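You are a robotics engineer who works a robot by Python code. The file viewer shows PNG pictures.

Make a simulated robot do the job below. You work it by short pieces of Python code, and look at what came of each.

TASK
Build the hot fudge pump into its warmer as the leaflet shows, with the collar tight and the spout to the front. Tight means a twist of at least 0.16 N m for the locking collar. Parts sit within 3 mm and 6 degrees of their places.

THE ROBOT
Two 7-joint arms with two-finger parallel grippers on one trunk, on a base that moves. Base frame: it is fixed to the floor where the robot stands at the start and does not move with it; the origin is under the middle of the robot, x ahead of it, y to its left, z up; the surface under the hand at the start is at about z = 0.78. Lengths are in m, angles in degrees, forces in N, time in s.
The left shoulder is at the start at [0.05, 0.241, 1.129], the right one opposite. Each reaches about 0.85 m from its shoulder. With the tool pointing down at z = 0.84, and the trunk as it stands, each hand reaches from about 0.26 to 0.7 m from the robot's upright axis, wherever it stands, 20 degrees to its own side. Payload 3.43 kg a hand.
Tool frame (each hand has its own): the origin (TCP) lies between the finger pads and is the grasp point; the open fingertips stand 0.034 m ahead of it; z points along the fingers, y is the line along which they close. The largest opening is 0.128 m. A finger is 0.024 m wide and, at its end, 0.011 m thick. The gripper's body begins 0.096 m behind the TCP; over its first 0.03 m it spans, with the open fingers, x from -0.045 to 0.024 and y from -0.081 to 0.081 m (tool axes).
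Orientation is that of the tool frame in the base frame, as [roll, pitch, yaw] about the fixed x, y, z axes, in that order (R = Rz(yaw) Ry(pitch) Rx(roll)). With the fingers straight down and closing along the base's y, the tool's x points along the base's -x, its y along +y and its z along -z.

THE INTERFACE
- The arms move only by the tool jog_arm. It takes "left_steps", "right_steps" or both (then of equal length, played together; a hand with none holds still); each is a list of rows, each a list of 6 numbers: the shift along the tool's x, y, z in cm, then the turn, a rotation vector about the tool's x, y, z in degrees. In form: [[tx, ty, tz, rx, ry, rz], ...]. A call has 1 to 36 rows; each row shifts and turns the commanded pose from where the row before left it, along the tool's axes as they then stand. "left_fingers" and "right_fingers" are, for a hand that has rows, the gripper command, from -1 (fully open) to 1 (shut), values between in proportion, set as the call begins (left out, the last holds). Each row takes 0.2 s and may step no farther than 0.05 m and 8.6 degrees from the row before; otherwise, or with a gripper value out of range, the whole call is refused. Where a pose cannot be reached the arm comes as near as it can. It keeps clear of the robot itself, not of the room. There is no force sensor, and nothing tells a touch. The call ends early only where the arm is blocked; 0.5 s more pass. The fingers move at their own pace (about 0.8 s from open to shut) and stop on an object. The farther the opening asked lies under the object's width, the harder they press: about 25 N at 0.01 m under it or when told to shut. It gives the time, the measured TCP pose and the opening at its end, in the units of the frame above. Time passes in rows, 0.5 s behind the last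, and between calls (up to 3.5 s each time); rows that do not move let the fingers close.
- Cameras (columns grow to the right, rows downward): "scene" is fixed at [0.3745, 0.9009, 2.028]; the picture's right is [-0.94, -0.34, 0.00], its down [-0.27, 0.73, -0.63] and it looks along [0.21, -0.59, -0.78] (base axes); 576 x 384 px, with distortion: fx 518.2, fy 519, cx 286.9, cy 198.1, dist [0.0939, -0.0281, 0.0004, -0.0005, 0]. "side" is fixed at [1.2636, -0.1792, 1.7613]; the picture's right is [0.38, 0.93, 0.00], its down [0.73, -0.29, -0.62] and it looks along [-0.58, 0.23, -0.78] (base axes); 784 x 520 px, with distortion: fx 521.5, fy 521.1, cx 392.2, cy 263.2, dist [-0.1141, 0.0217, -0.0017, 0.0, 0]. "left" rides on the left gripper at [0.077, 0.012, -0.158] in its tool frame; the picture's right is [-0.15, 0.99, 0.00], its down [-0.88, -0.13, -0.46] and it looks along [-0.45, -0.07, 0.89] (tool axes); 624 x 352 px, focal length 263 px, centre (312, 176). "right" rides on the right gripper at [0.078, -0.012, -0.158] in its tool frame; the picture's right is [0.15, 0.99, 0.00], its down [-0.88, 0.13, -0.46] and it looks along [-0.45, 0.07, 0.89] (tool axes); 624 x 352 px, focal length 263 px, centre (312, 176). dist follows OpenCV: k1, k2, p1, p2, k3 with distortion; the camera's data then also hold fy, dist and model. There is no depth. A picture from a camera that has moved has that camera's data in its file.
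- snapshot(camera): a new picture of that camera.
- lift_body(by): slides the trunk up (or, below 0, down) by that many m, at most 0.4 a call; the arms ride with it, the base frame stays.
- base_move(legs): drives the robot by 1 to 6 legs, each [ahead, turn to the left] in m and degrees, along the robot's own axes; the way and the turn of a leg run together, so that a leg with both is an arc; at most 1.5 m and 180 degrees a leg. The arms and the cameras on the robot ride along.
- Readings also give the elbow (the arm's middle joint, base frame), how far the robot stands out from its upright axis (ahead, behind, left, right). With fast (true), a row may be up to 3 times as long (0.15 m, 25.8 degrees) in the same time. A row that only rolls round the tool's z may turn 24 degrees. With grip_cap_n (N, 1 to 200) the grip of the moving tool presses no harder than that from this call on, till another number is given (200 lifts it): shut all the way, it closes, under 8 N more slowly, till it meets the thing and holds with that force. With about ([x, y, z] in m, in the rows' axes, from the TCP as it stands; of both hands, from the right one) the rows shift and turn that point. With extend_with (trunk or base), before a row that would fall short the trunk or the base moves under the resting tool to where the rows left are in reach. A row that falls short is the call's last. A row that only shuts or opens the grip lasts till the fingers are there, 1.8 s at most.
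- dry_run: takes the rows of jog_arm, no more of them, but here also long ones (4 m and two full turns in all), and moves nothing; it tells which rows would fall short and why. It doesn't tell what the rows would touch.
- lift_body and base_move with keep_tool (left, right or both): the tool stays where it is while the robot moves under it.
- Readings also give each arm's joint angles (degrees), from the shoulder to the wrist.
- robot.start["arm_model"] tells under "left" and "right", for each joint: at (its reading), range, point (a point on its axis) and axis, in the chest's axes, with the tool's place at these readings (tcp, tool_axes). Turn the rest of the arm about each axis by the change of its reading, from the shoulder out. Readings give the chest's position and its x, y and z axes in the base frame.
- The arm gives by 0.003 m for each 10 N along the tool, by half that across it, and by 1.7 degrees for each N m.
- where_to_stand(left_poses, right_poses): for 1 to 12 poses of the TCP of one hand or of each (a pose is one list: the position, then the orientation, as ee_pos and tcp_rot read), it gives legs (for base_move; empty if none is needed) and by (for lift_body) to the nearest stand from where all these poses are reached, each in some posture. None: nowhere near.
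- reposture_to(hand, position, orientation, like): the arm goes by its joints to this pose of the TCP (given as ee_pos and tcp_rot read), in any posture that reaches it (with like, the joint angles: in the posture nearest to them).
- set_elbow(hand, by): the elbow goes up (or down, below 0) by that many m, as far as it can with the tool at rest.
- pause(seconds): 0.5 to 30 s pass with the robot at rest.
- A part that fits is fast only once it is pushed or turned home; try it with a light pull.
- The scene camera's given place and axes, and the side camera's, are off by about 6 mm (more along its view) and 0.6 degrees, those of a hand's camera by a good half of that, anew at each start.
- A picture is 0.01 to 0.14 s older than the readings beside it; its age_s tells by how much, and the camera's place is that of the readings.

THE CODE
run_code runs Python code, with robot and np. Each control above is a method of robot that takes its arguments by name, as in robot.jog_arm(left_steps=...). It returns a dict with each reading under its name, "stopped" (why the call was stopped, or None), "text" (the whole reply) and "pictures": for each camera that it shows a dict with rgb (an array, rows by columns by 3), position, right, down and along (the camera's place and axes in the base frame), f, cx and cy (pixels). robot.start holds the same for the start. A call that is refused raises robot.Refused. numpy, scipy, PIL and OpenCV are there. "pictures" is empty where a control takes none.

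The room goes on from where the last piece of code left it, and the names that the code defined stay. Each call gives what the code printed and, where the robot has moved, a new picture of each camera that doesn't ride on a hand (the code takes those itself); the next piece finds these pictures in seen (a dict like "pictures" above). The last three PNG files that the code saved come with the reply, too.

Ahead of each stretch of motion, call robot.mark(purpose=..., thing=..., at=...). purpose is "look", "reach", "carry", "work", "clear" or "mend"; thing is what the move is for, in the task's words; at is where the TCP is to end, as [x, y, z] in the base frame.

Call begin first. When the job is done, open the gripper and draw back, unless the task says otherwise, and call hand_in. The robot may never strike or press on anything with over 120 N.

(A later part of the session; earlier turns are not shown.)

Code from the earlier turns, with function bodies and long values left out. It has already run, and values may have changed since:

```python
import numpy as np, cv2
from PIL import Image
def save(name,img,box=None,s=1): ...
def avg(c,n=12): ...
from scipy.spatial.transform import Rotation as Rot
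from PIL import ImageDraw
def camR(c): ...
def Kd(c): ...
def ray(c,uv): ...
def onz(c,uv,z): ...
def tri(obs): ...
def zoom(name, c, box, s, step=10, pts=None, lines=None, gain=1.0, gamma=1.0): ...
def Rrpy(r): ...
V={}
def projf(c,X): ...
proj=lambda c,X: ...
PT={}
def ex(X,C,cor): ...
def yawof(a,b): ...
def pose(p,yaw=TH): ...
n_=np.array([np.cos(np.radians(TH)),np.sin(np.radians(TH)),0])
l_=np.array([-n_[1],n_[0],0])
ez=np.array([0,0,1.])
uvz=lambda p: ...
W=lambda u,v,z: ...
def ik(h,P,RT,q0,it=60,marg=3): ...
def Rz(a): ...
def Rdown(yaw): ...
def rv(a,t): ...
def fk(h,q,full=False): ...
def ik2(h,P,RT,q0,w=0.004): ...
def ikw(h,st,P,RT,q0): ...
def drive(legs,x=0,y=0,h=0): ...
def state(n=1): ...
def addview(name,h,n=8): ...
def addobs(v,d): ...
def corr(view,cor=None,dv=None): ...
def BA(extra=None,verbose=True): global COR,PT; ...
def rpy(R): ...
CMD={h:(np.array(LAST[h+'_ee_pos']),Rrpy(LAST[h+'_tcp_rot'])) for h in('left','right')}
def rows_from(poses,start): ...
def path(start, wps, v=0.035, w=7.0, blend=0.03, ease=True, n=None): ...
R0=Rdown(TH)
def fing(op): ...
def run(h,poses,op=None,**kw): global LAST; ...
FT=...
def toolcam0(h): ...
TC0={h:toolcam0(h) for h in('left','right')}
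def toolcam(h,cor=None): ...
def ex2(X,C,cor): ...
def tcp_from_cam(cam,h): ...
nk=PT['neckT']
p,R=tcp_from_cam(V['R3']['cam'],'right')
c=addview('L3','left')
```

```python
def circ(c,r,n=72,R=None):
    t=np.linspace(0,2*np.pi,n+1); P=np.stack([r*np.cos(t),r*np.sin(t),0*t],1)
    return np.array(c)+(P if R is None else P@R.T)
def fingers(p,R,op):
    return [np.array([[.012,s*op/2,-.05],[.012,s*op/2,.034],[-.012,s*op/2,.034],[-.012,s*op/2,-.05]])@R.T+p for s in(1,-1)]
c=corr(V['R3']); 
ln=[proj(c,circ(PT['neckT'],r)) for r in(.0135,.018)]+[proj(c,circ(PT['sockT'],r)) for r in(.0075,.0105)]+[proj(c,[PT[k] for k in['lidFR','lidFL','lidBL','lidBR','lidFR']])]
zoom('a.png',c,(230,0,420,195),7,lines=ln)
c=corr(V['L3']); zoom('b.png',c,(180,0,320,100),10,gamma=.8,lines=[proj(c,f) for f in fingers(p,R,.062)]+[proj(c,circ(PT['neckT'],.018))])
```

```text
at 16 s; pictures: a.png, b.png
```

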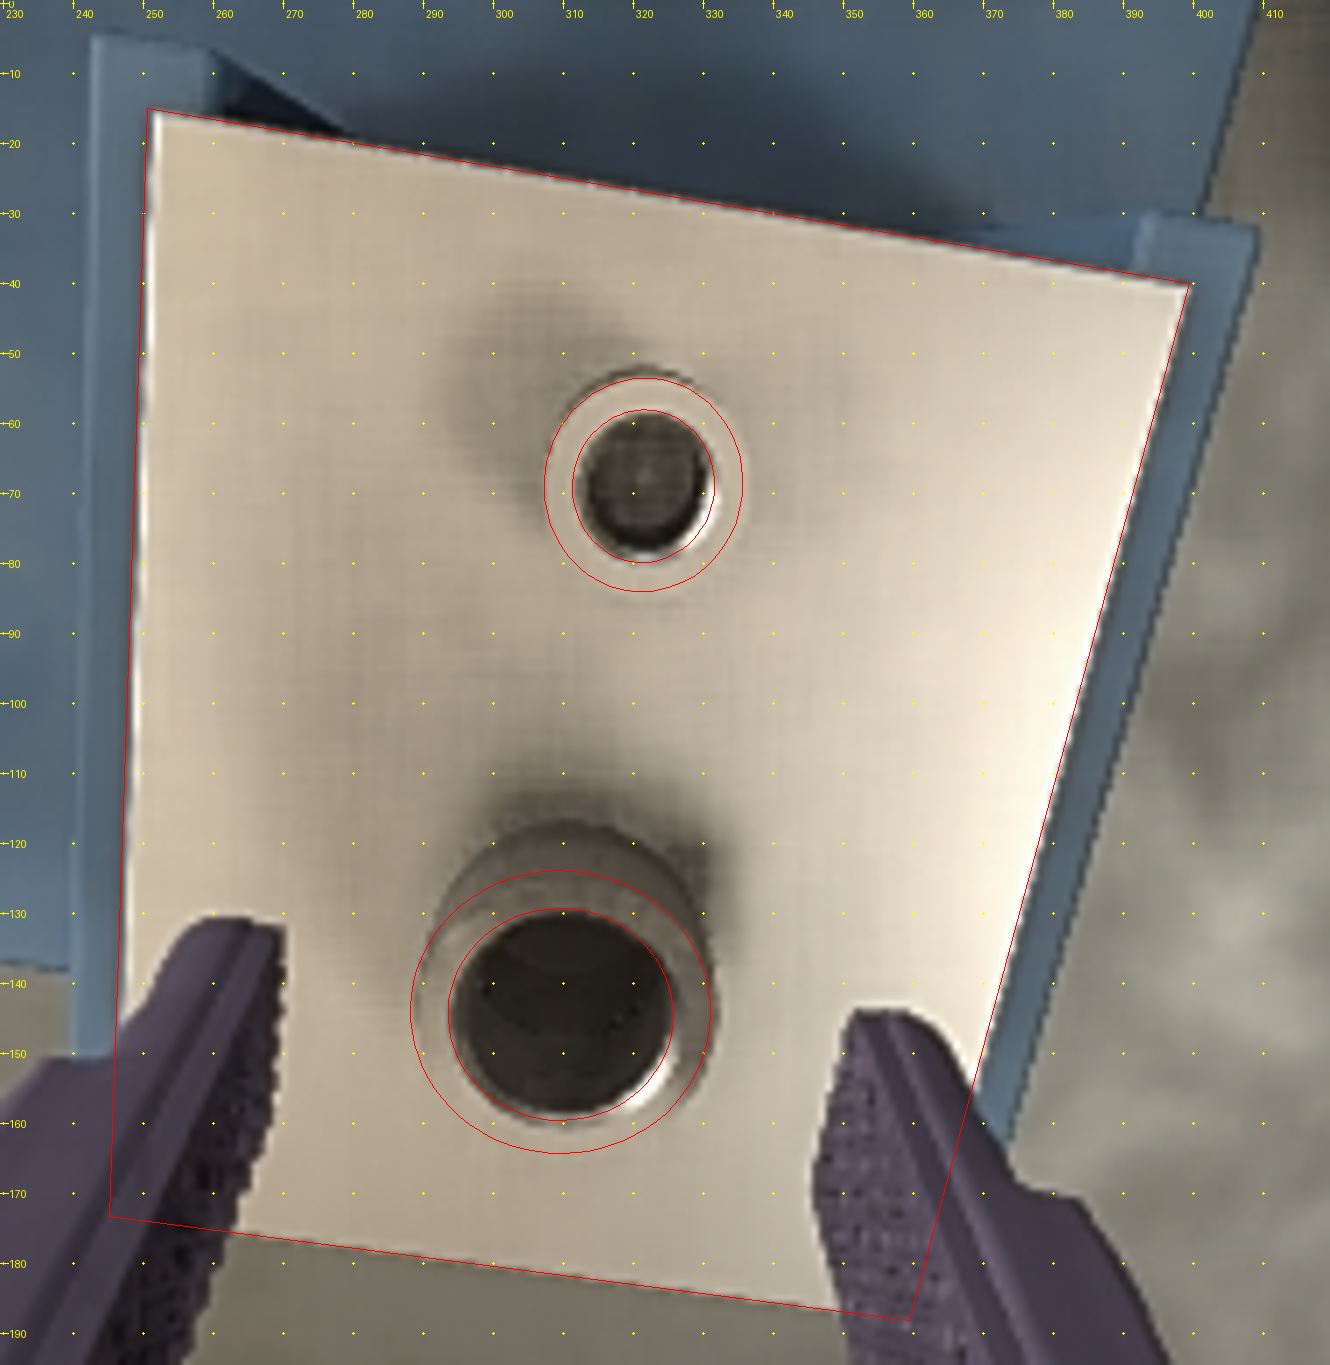

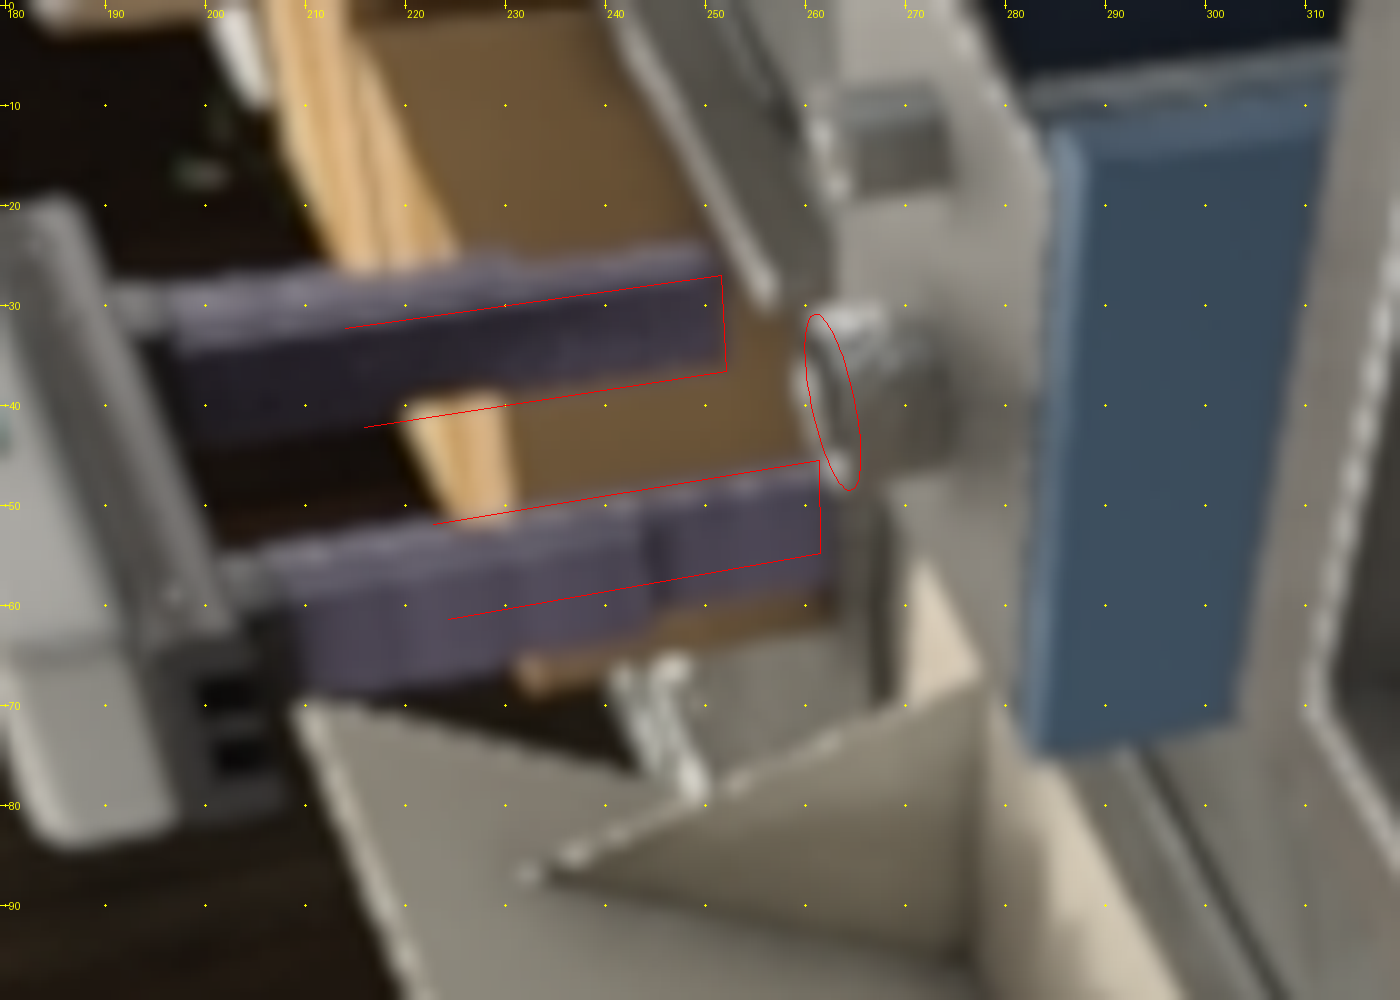

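```python
addobs('R3',{'neckT':(310.3,145.1),'sockT':(321.7,69.2),'lidFR':(251,15.3),'lidFL':(399.3,40.3)})
TC0['right']=toolcam0('right')
o=BA(ex2,verbose=False)
for k in['neckT','sockT','lidFR','lidFL','lidBL','lidBR','wFR','wFL','wBL','wBR','iFR','iFL','iBL','iBR']: print(k,np.round(uvz(PT[k]),4))
nk=PT['neckT'].copy(); zl=np.mean([PT[k][2] for k in['lidFR','lidFL','lidBL','lidBR']])
def hold(h,n=1): return [CMD[h]]*n
def mv(*wps,h='right',op=None,v=0.035,w=7,blend=.03,n=None,**kw):
    wps=[(np.array(a,float),CMD[h][1]) if not isinstance(a,tuple) else a for a in wps]
    return run(h,path(CMD[h],wps,v=v,w=w,blend=blend,n=n),op=op,**kw)
def grip(op,h='right',**kw): return run(h,hold(h),op=op,**kw)
G=np.array([nk[0],nk[1],zl+.037])
r=mv(G,v=.015)
r=grip(0.0)
c=addview('R4','right'); zoom('a.png',c,(215,0,445,220),6)
```

```text
scene [ 4.3 -9.4 -1.5] [ 0.44 -0.51  0.42]
side [-3.5 -3.2 -0.2] [ 0.04 -0.51  0.25]
left [-1.  -1.4 -2. ] [-0.13 -0.05 -0.05]
right [ 0.7  1.9 -1.8] [-0.07 -0.18 -0.04]
L0 [-0.3 -0.1 -0.2] [ 0.02 -0.03 -0.  ]
R0 [ 0.2  0.2 -0.1] [-0.05  0.02 -0.  ]
L1 [ 0.1 -0.4  0. ] [0.02 0.05 0.01]
R1 [-0.2 -0.1 -0.2] [ 0.01 -0.03 -0.  ]
L2 [-0.1  0.5 -0.2] [-0.05 -0.05 -0.03]
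R2 [0.1 0.1 0.2] [0.02 0.01 0.  ]
R3 [ 0.1 -0.2 -0.1] [0.01 0.01 0.01]
neckT [0.8083 0.0554 0.9569]
sockT [0.7485 0.0556 0.9559]
lidFR [ 0.7208 -0.0023  0.9332]
lidFL [0.7208 0.1135 0.9331]
lidBL [0.856  0.113  0.9333]
lidBR [ 0.856  -0.0025  0.9332]
wFR [0.5653 0.2409 0.9472]
wFL [0.5663 0.3895 0.9475]
wBL [0.7327 0.3892 0.9476]
wBR [0.7325 0.2409 0.9474]
iFR [0.5883 0.265  0.9472]
iFL [0.589  0.3659 0.9474]
iBL [0.7102 0.3657 0.9481]
iBR [0.7106 0.2645 0.9471]
t=17.3 stop=None pos=[ 0.7822 -0.216   0.9703] uvz=[0.8096 0.0547 0.9703] err(mm)=[ 1.3 -0.8  0.1] rot err=[-0.03 -0.09 -0.2 ] op=0.0619 q=[106.7, 39.2, -113.8, 78.3, -74.7, 80.1, -131.1] chest=[0.2638, 0.107, 1.1877]
t=18.3 stop=None pos=[ 0.7821 -0.2159  0.9703] uvz=[0.8095 0.0547 0.9703] err(mm)=[ 1.2 -0.7  0.1] rot err=[-0.16 -0.16 -0.2 ] op=0.0358 q=[106.7, 39.2, -113.8, 78.3, -74.7, 80.1, -131.1] chest=[0.2637, 0.107, 1.1877]
at 18 s; pictures: scene, side, a.png
```

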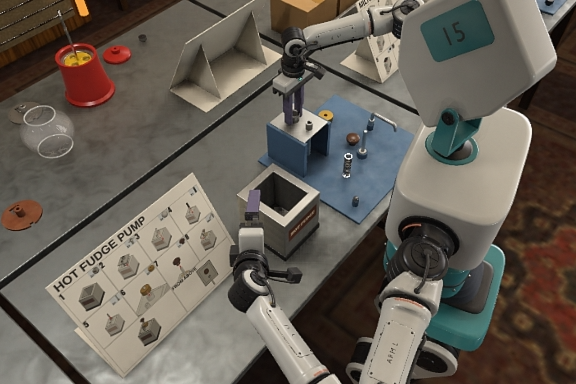

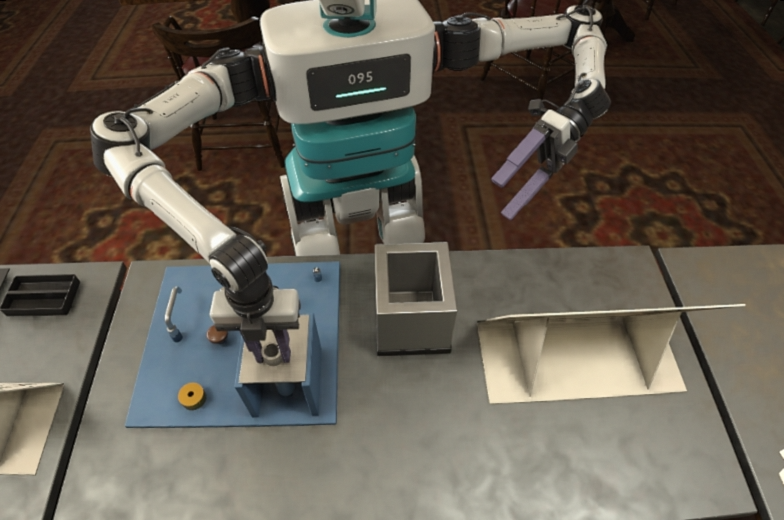

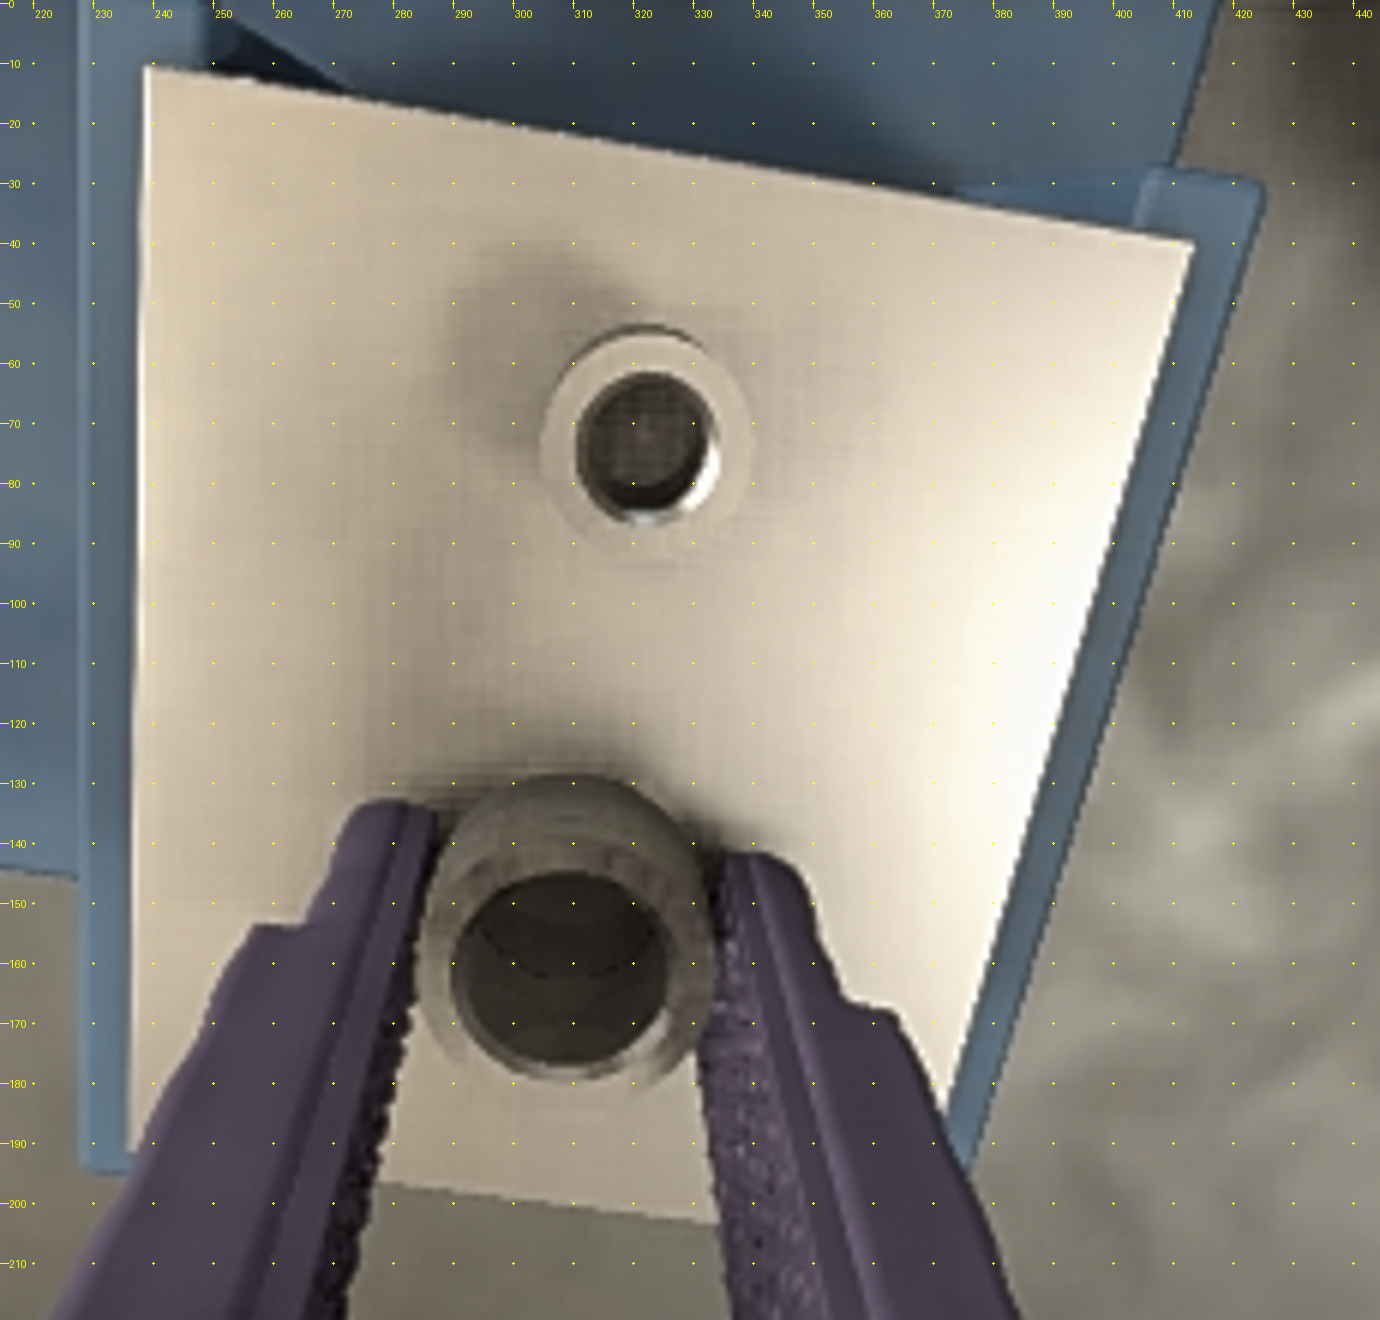

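```python
Cd=corr(V['side']); v_=ray(Cd,(285,395.7)); t=(0.8083+.016-Cd['position']@n_)/(v_@n_); print('cylinder bottom',uvz(Cd['position']+t*v_))
zb=(Cd['position']+t*v_)[2]
lift=max(0.948+0.025-zb,0.12); print(lift)
NK=W(.6494+.020,.3152,0)
robot.mark(purpose='carry',thing='pump lid',at=[float(NK[0]),float(NK[1]),0.987])
top=G[2]+lift+0.005
r=mv([G[0],G[1],top],[NK[0],NK[1],top],v=.03,blend=.02)
c=addview('R5','right'); zoom('a.png',c,(215,0,445,220),6)
c=addview('L5','left'); zoom('b.png',c,(40,0,440,200),4,gamma=.8)
```

```text
cylinder bottom [0.8243     0.0553426  0.79987818]
0.1731218247085532
t=22.4 stop=None pos=[0.7374 0.0759 1.1487] uvz=[0.6709 0.3154 1.1487] err(mm)=[1.5 0.2 0.4] rot err=[ 0.06 -0.13 -0.3 ] op=0.0358 q=[121.4, 3.2, -100.7, 66.6, -58.1, 94.8, -104.3] chest=[0.2641, 0.1073, 1.1888]
at 22 s; pictures: scene, side, a.png, b.png
```

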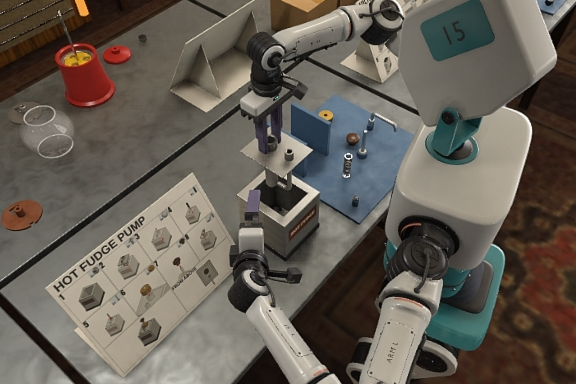

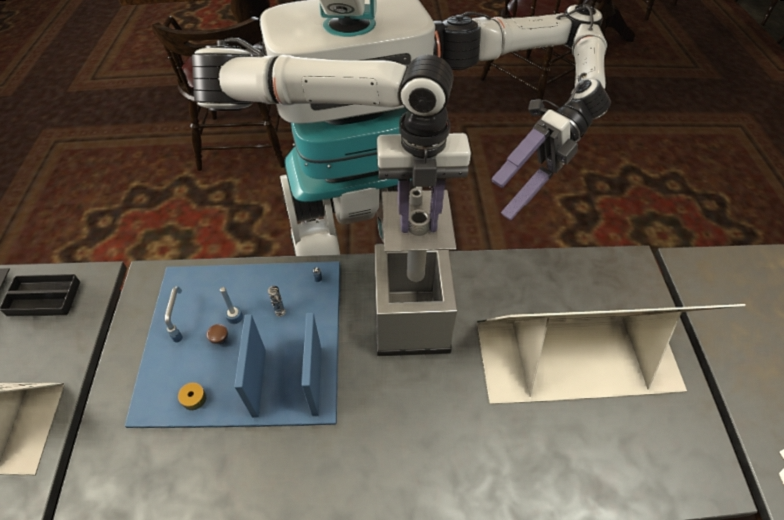

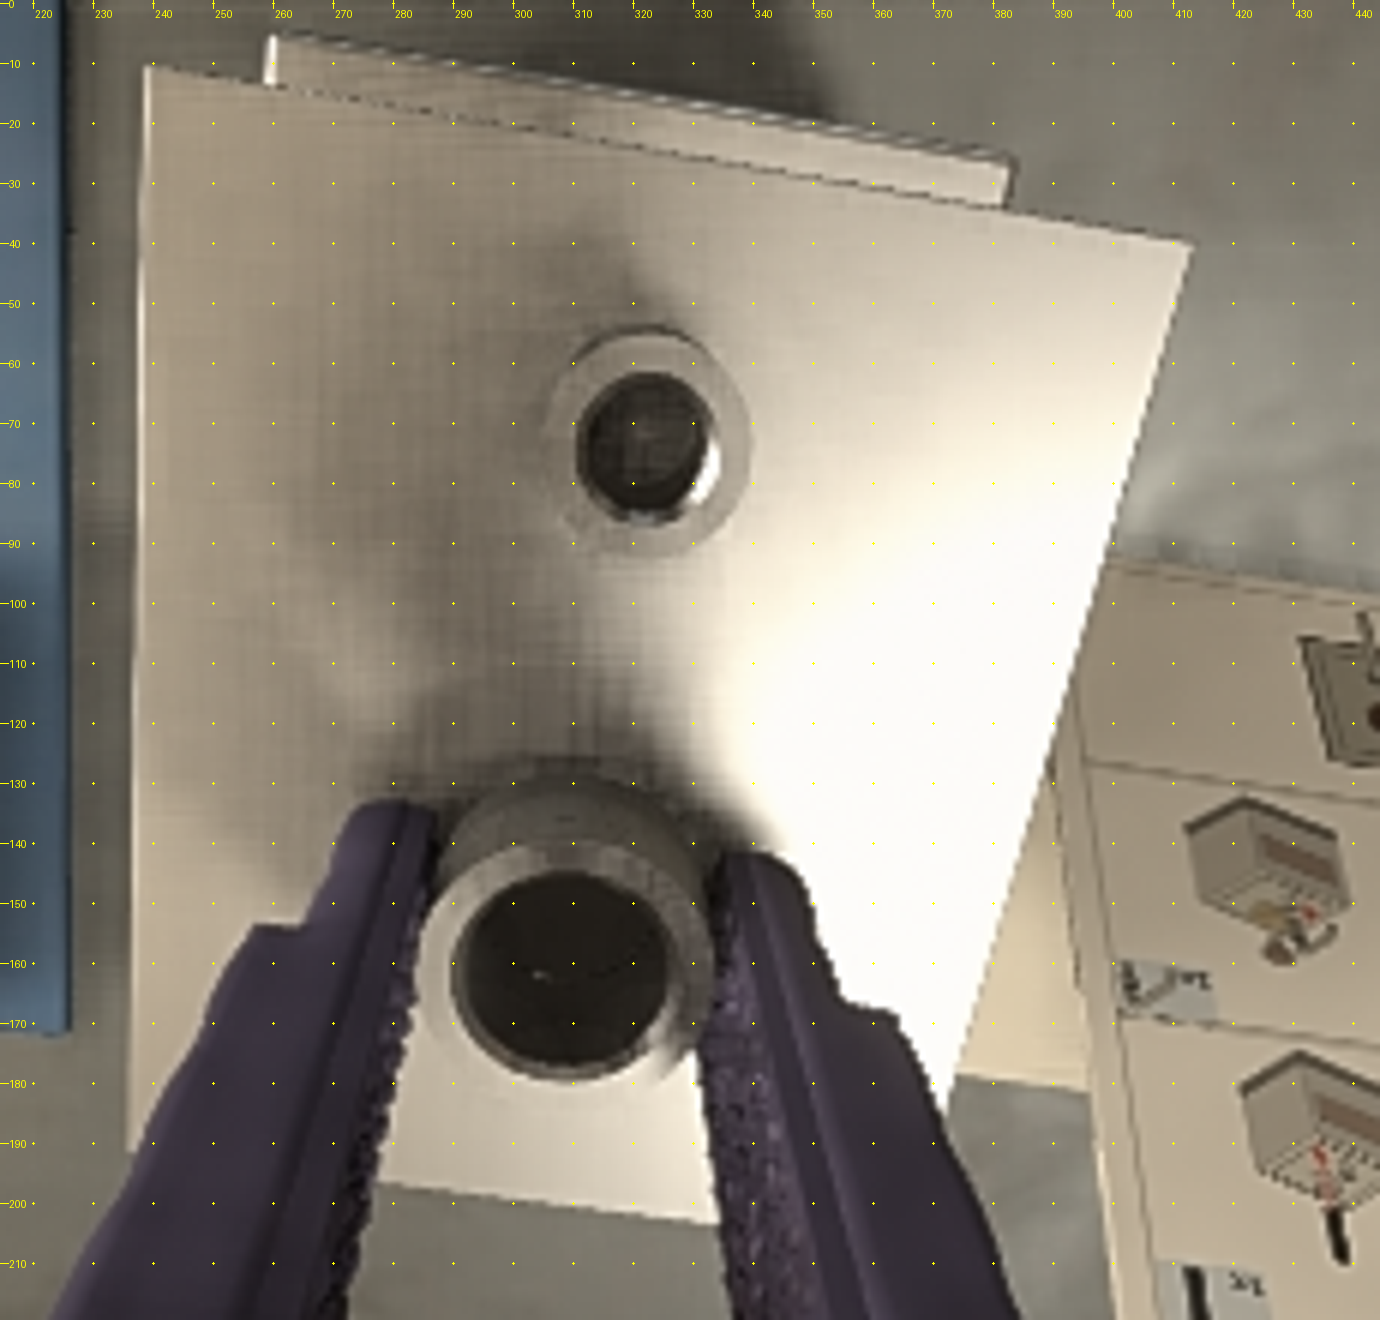

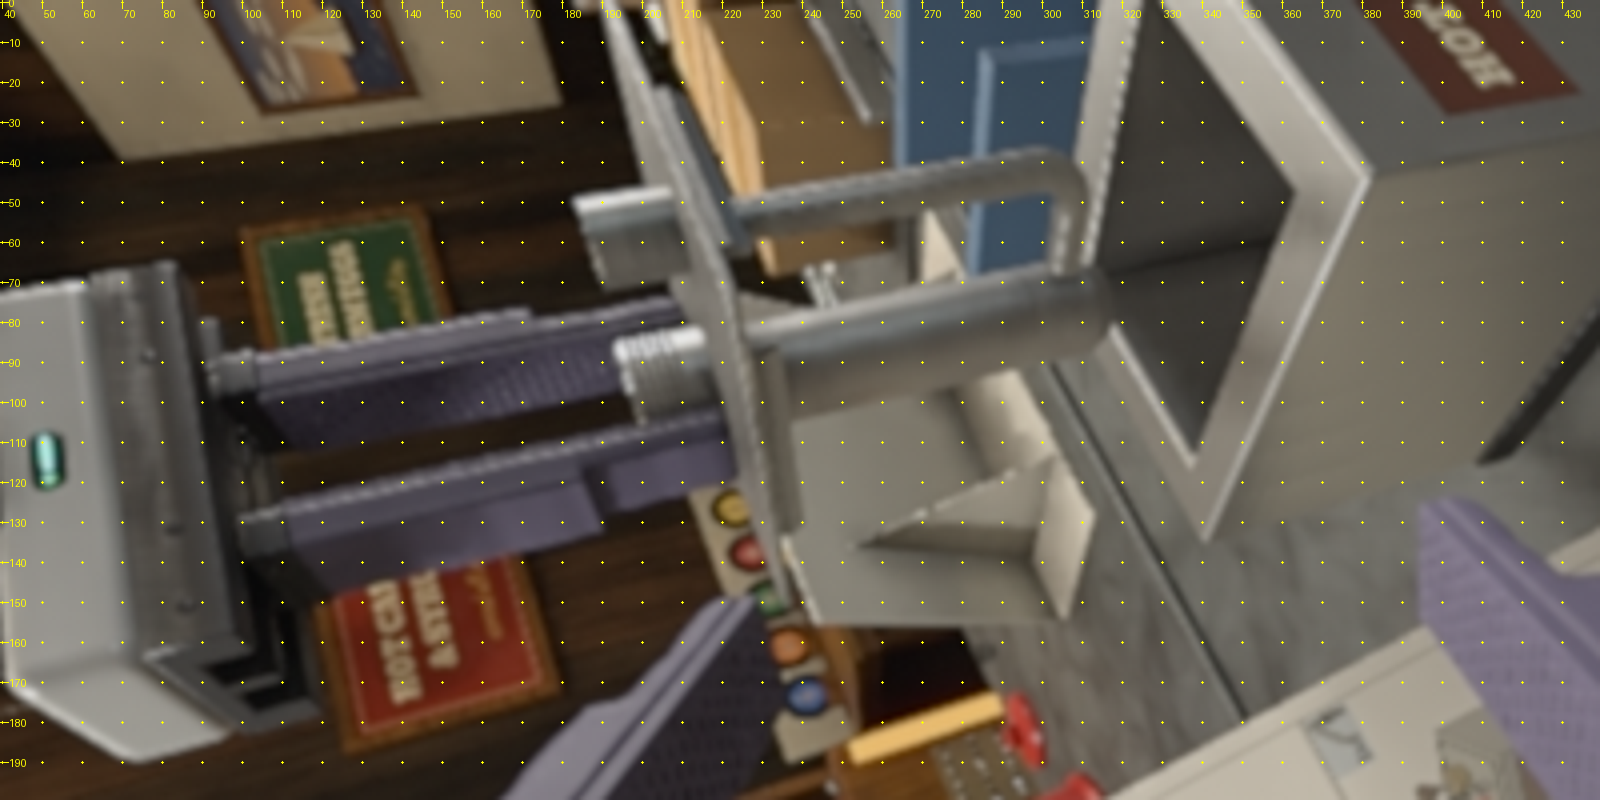

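```python
c=corr(V['R5']); save('c.png',np.rot90(np.clip(c['rgb'][85:270,385:624]*1.3,0,255),2),None,6)
zs=0.9473+0.002+0.037  # TCP height with the lid seated
r=mv([NK[0],NK[1],zs+.016],v=.03)
c=addview('R6','right'); print(tcp_from_cam(V['R6']['cam'],'right')[0]-CMD['right'][0])
zoom('a.png',c,(195,0,465,220),5,lines=[proj(c,[PT[k] for k in['wFR','wFL','wBL','wBR','wFR']])])
c=addview('L6','left'); zoom('b.png',c,(250,0,410,150),8,gamma=.8)
```

```text
t=24.4 stop=None pos=[0.7384 0.0771 1.0022] uvz=[0.6714 0.3168 1.0022] err(mm)=[ 2.   1.6 -0.1] rot err=[-0.06  0.13 -0.1 ] op=0.0358 q=[110.5, 4.6, -109.4, 77.8, -65.7, 78.4, -99.1] chest=[0.2641, 0.1072, 1.1884]
[0.00074879 0.00229177 0.00045127]
at 24 s; pictures: scene, side, c.png, a.png, b.png
```

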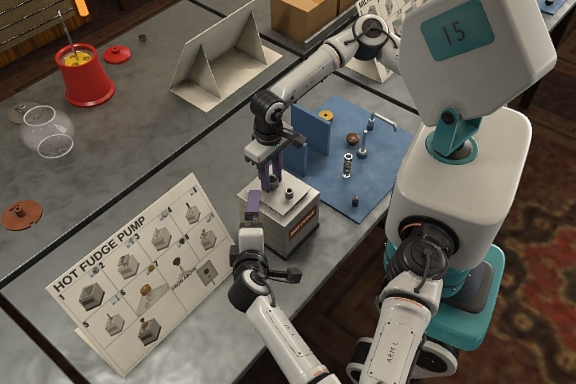

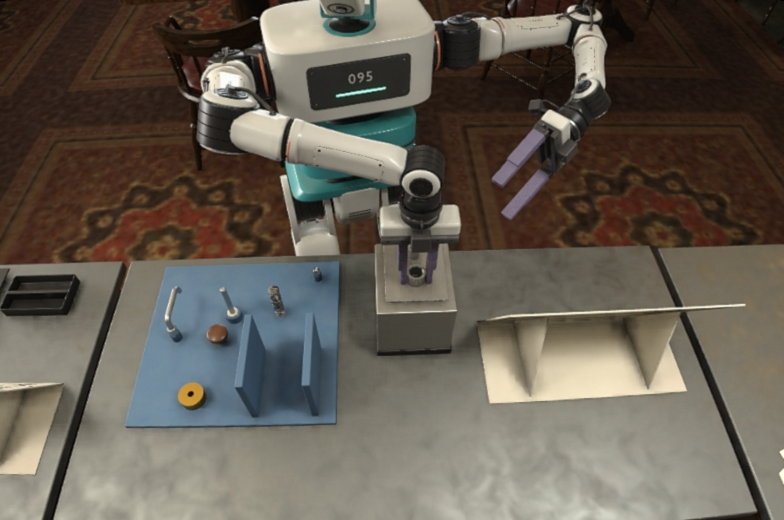

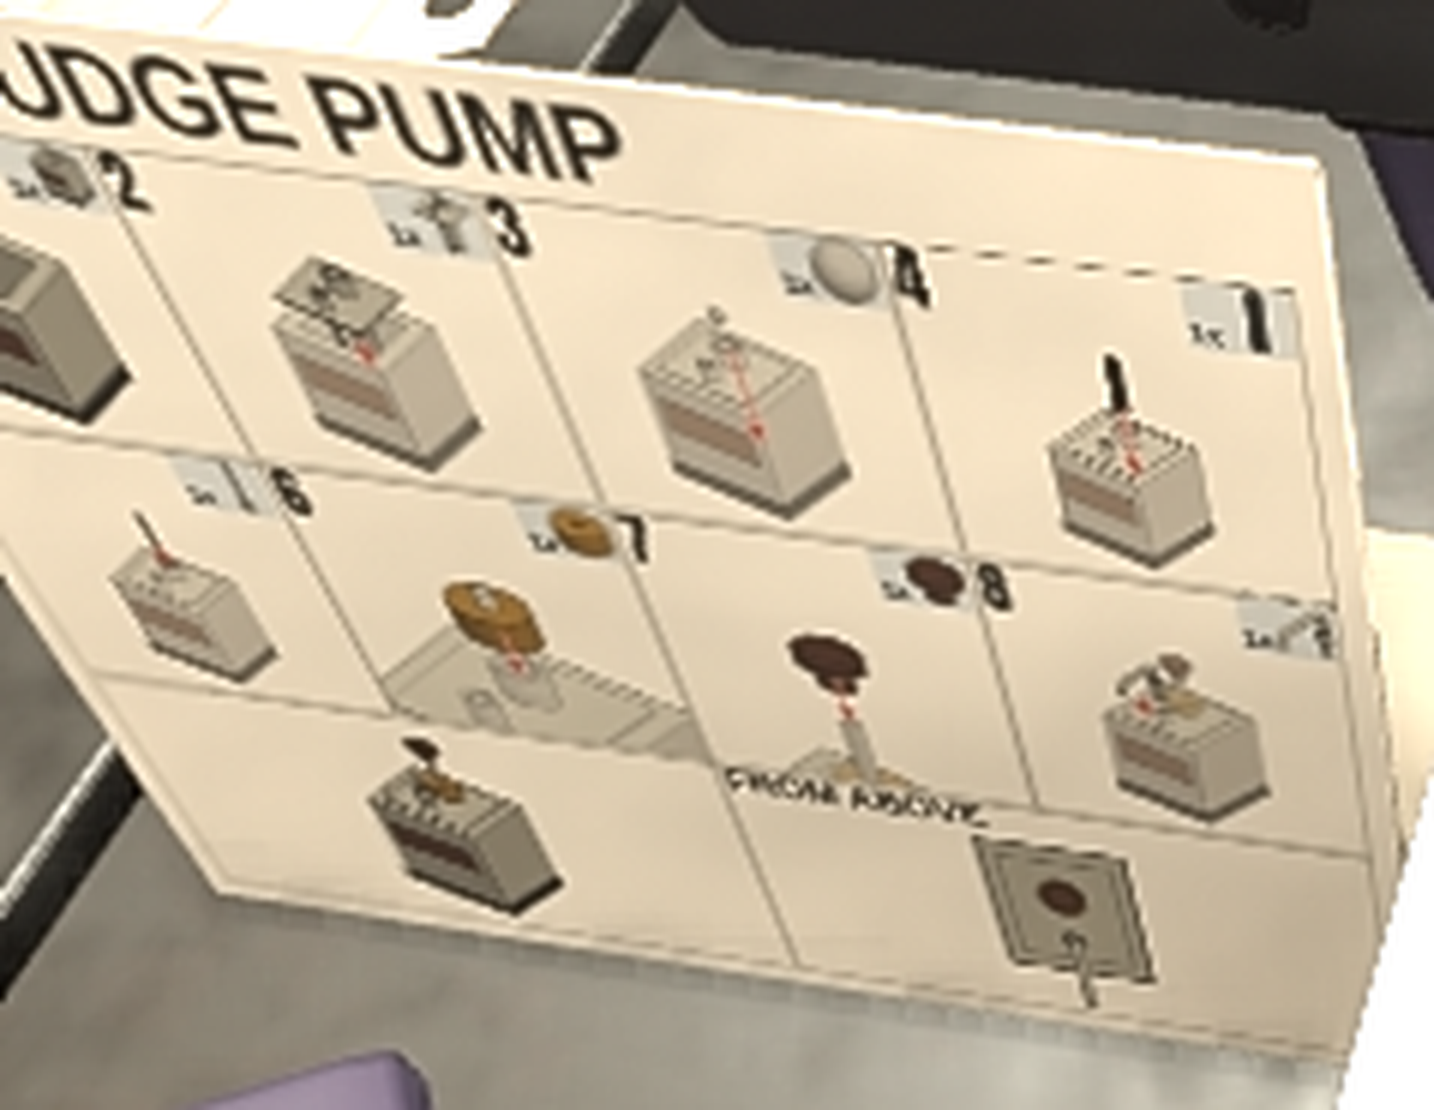

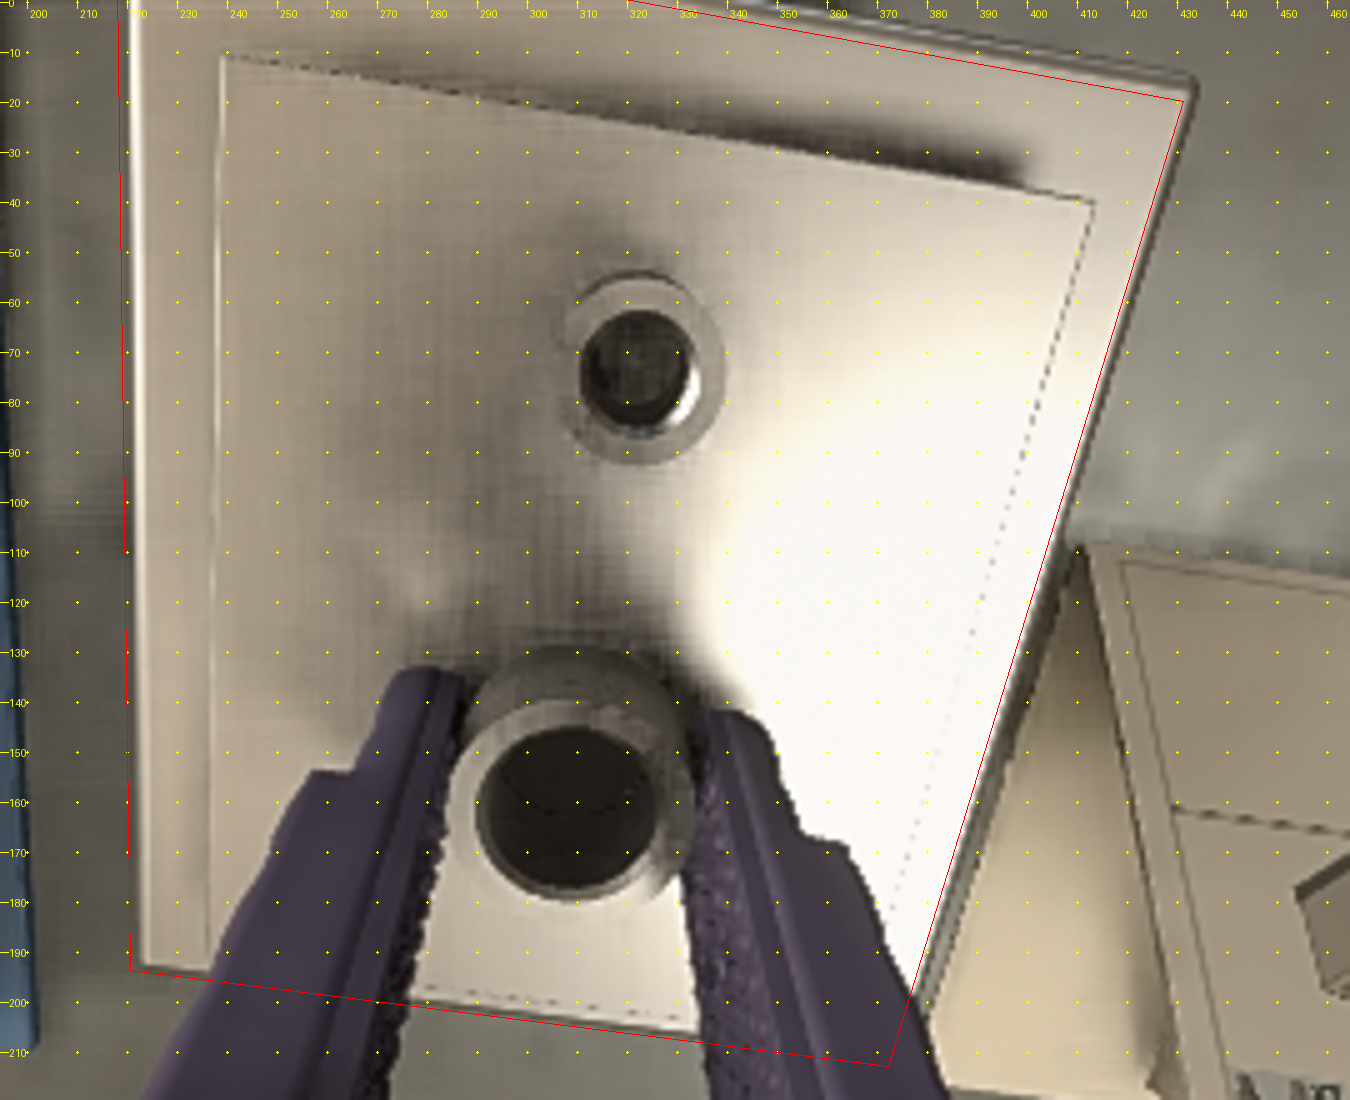

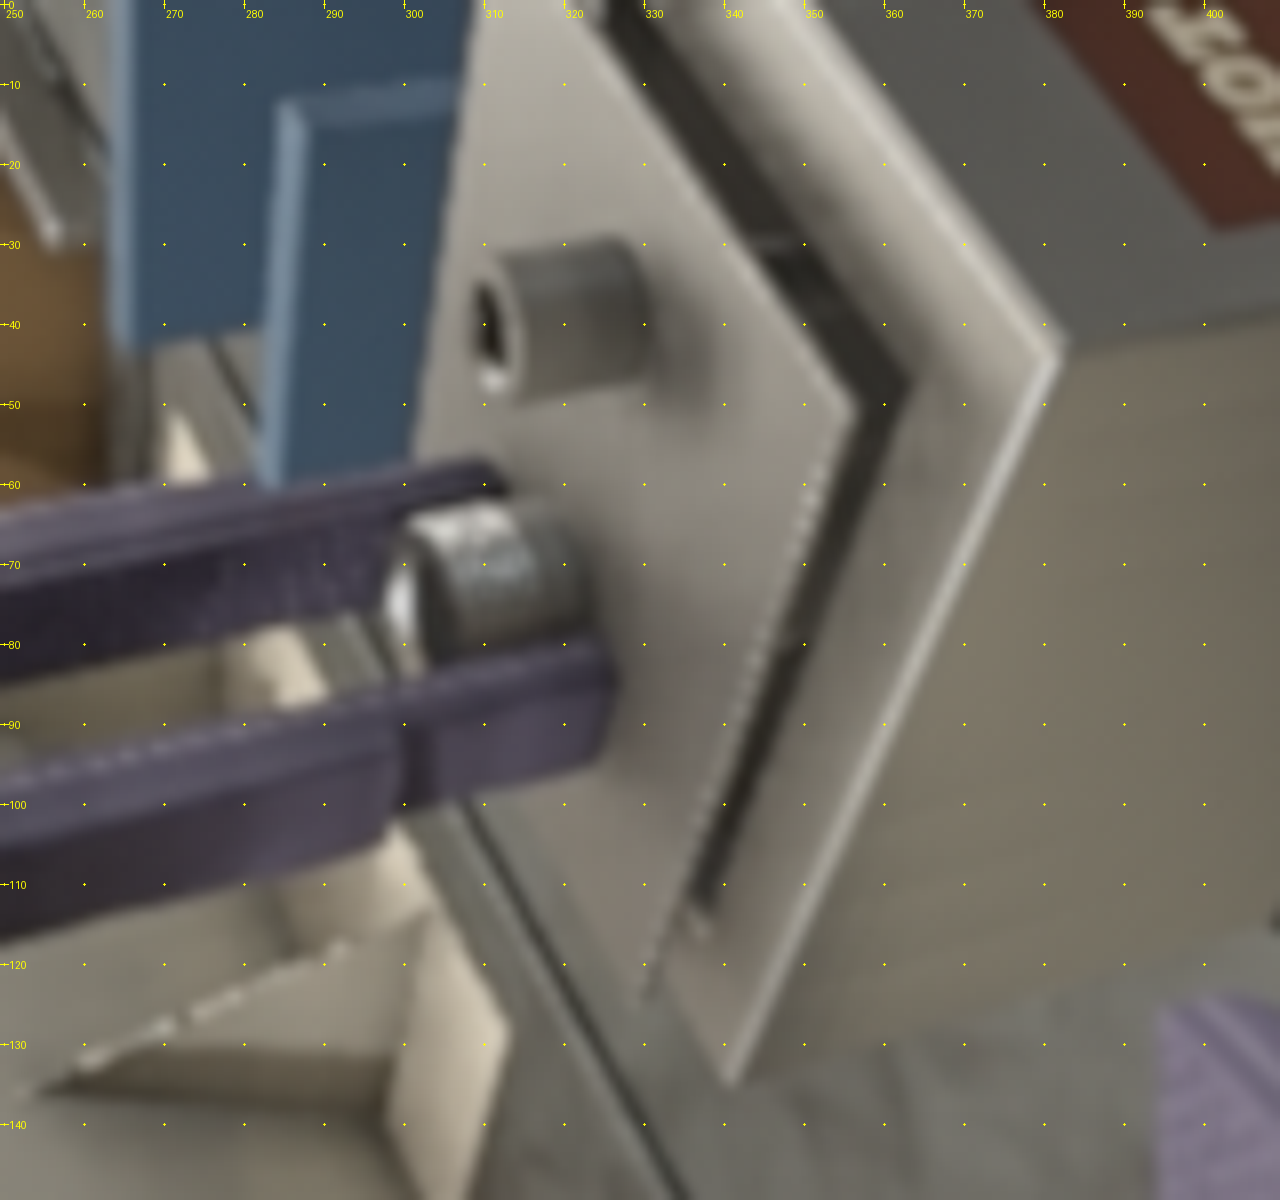

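```python
from scipy.ndimage import map_coordinates
def samp(c,X):
    uv=projf(c,X.reshape(-1,3)); return np.stack([map_coordinates(c['rgb'][...,k],[uv[:,1],uv[:,0]],order=3,mode='nearest') for k in range(3)],1).reshape(X.shape[:-1]+(3,))
def rect(name,c,u0,v0,z,half=.03,px=900,step=.005,circs=(),gain=1.,gamma=1.):
    # top view on plane z: picture right = +v (robot's left), picture down = +u
    g=((np.arange(px)+.5)/px*2-1)*half; UU,VV=np.meshgrid(u0+g,v0+g,indexing='ij')
    X=UU[...,None]*n_+VV[...,None]*l_+z*ez
    im=Image.fromarray(np.clip(255*(np.clip(samp(c,X)*gain,0,255)/255)**gamma,0,255).astype(np.uint8)); d=ImageDraw.Draw(im); s=px/2/half
    T=lambda u,v:((v-v0+half)*s,(u-u0+half)*s)
    us=np.arange(np.ceil((u0-half)/step),(u0+half)/step)*step; vs=np.arange(np.ceil((v0-half)/step),(v0+half)/step)*step
    for u in us:
        d.text((2,T(u,0)[1]-5),f'{u*1000:.0f}',fill='yellow')
        for v in vs: x,y=T(u,v); d.ellipse([x-1,y-1,x+1,y+1],fill='yellow')
    for v in vs: d.text((T(0,v)[0]-8,2),f'{v*1000:.0f}',fill='yellow')
    for (u,v,r_) in circs: x,y=T(u,v); d.ellipse([x-r_*s,y-r_*s,x+r_*s,y+r_*s],outline='red')
    im.save(name)
c=corr(V['R6']); pc,Rc=tcp_from_cam(V['R6']['cam'],'right')
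zlid=pc[2]-.0371
def prof(c,a,b,z,n=41):
    t=np.linspace(0,1,n)[:,None]; P=np.array(a)+(np.array(b)-np.array(a))*t
    return P,samp(c,P[:,:1]*n_+P[:,1:]*l_+z*ez).mean(1)
for nm,pts,z in[('lid FR,FL',[(238.6,10.6),(413.3,39.8)],zlid),('lid back',[(278,196.4),(333,203.5)],zlid),('lid right',[(236.2,185)],zlid),('lid left',[(372.3,183)],zlid),
   ('w right',[(220.2,2),(221.6,190)],.9462),('w left',[(434.2,18),(381,197)],.9462),('w front',[(356,0),(432,14.5)],.9462),('w back',[(225,193.2),(280,200.2),(333,206.8)],.9462)]:
    print(nm,[np.round(uvz(onz(c,p,z))[:2]*1000,1).tolist() for p in pts])
rect('a.png',c,.65,.315,.9462,half=.1,px=1300,step=.01)
print(uvz(pc),uvz(CMD['right'][0]))
```

```text
lid FR,FL [[581.4, 259.6], [581.2, 375.0]]
lid back [[716.0, 296.5], [716.3, 345.5]]
lid right [[709.8, 260.0]]
lid left [[690.9, 374.9]]
w right [[577.1, 242.1], [729.0, 241.5]]
w left [[564.8, 391.8], [714.5, 393.6]]
w front [[562.4, 334.7], [563.0, 389.5]]
w back [[732.1, 244.7], [732.3, 297.5], [732.4, 349.9]]
[0.66934924 0.31761047 1.00275127] [0.6694 0.3152 1.0023]
at 24 s; pictures: a.png
```

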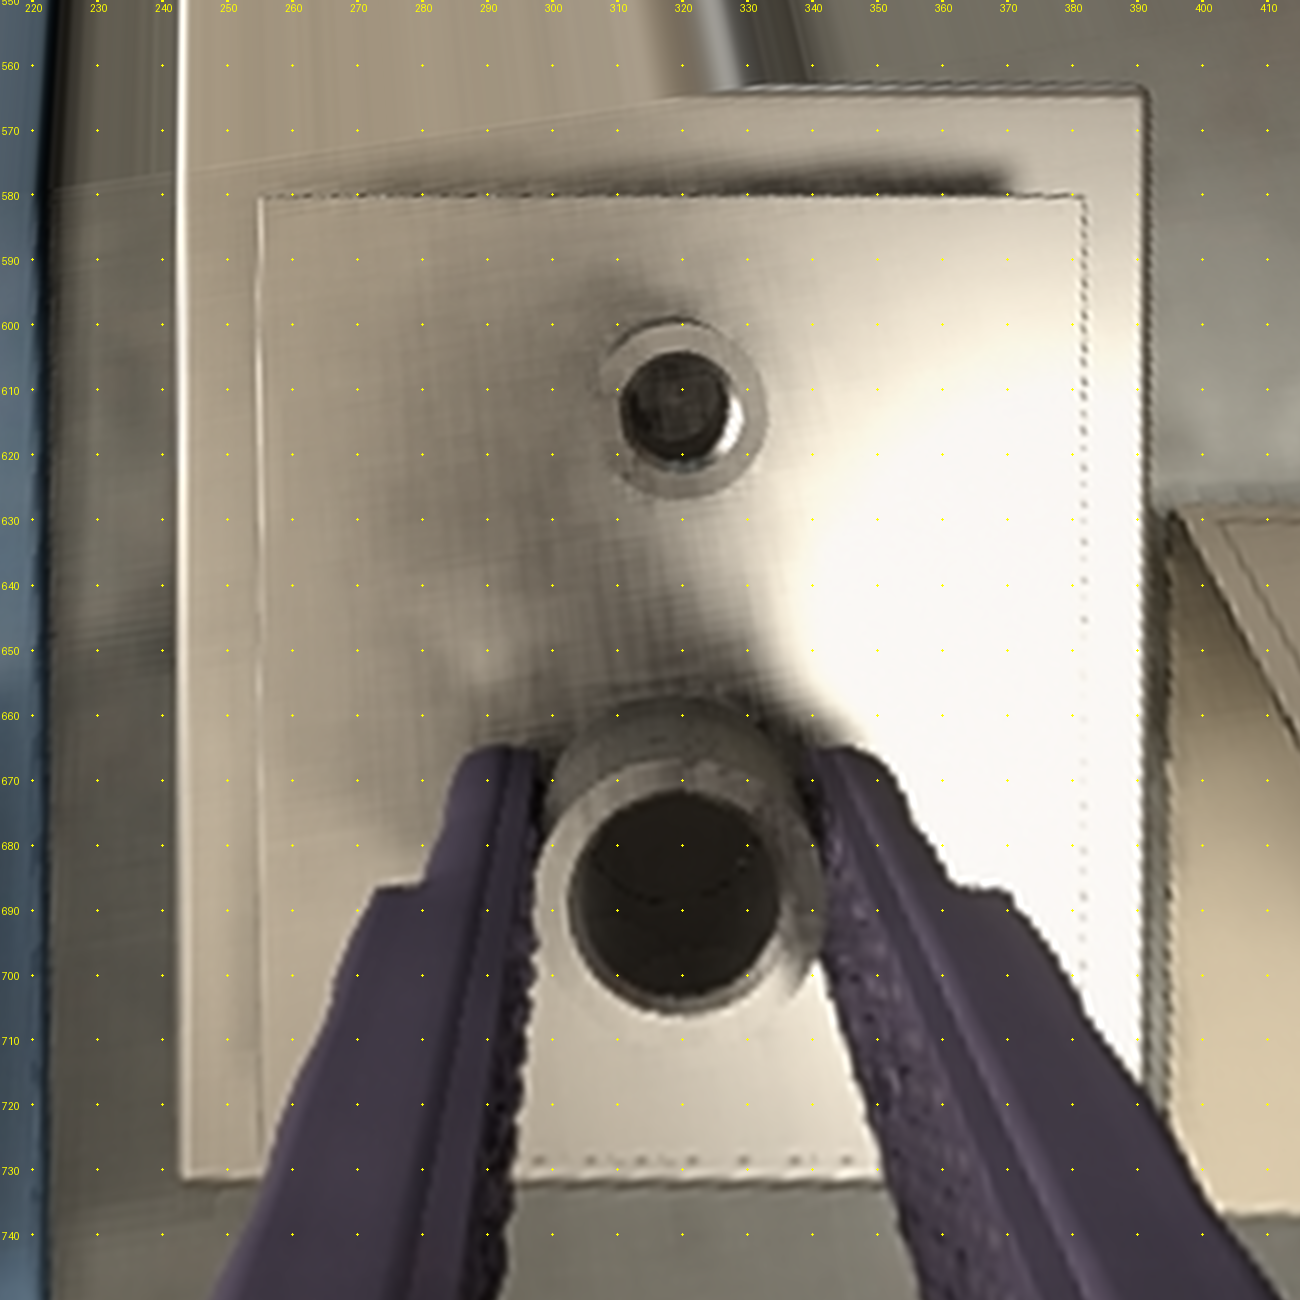

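```python
P1=W(.6694-.0011,.3152-.0003,zs+.012); P2=P1.copy(); P2[2]=zs-.0008
r=mv(P1,P2,v=.006,blend=.003)
c=addview('R7','right'); print(uvz(tcp_from_cam(V['R7']['cam'],'right')[0]-CMD['right'][0]))
rect('a.png',c,.65,.315,.9462,half=.1,px=1100,step=.01)
c=addview('L7','left'); zoom('b.png',c,(250,0,410,150),8,gamma=.8)
```

```text
t=25.5 stop=None pos=[0.7351 0.0777 0.9879] uvz=[0.6681 0.3163 0.9879] err(mm)=[-0.2  1.4  2.4] rot err=[-0.   0.  -0.1] op=0.0358 q=[109.3, 4.8, -110.1, 78.6, -66.9, 76.9, -98.5] chest=[0.2631, 0.1067, 1.1884]
[0.00015771 0.00052769 0.00261055]
at 25 s; pictures: scene, side, a.png, b.png
```

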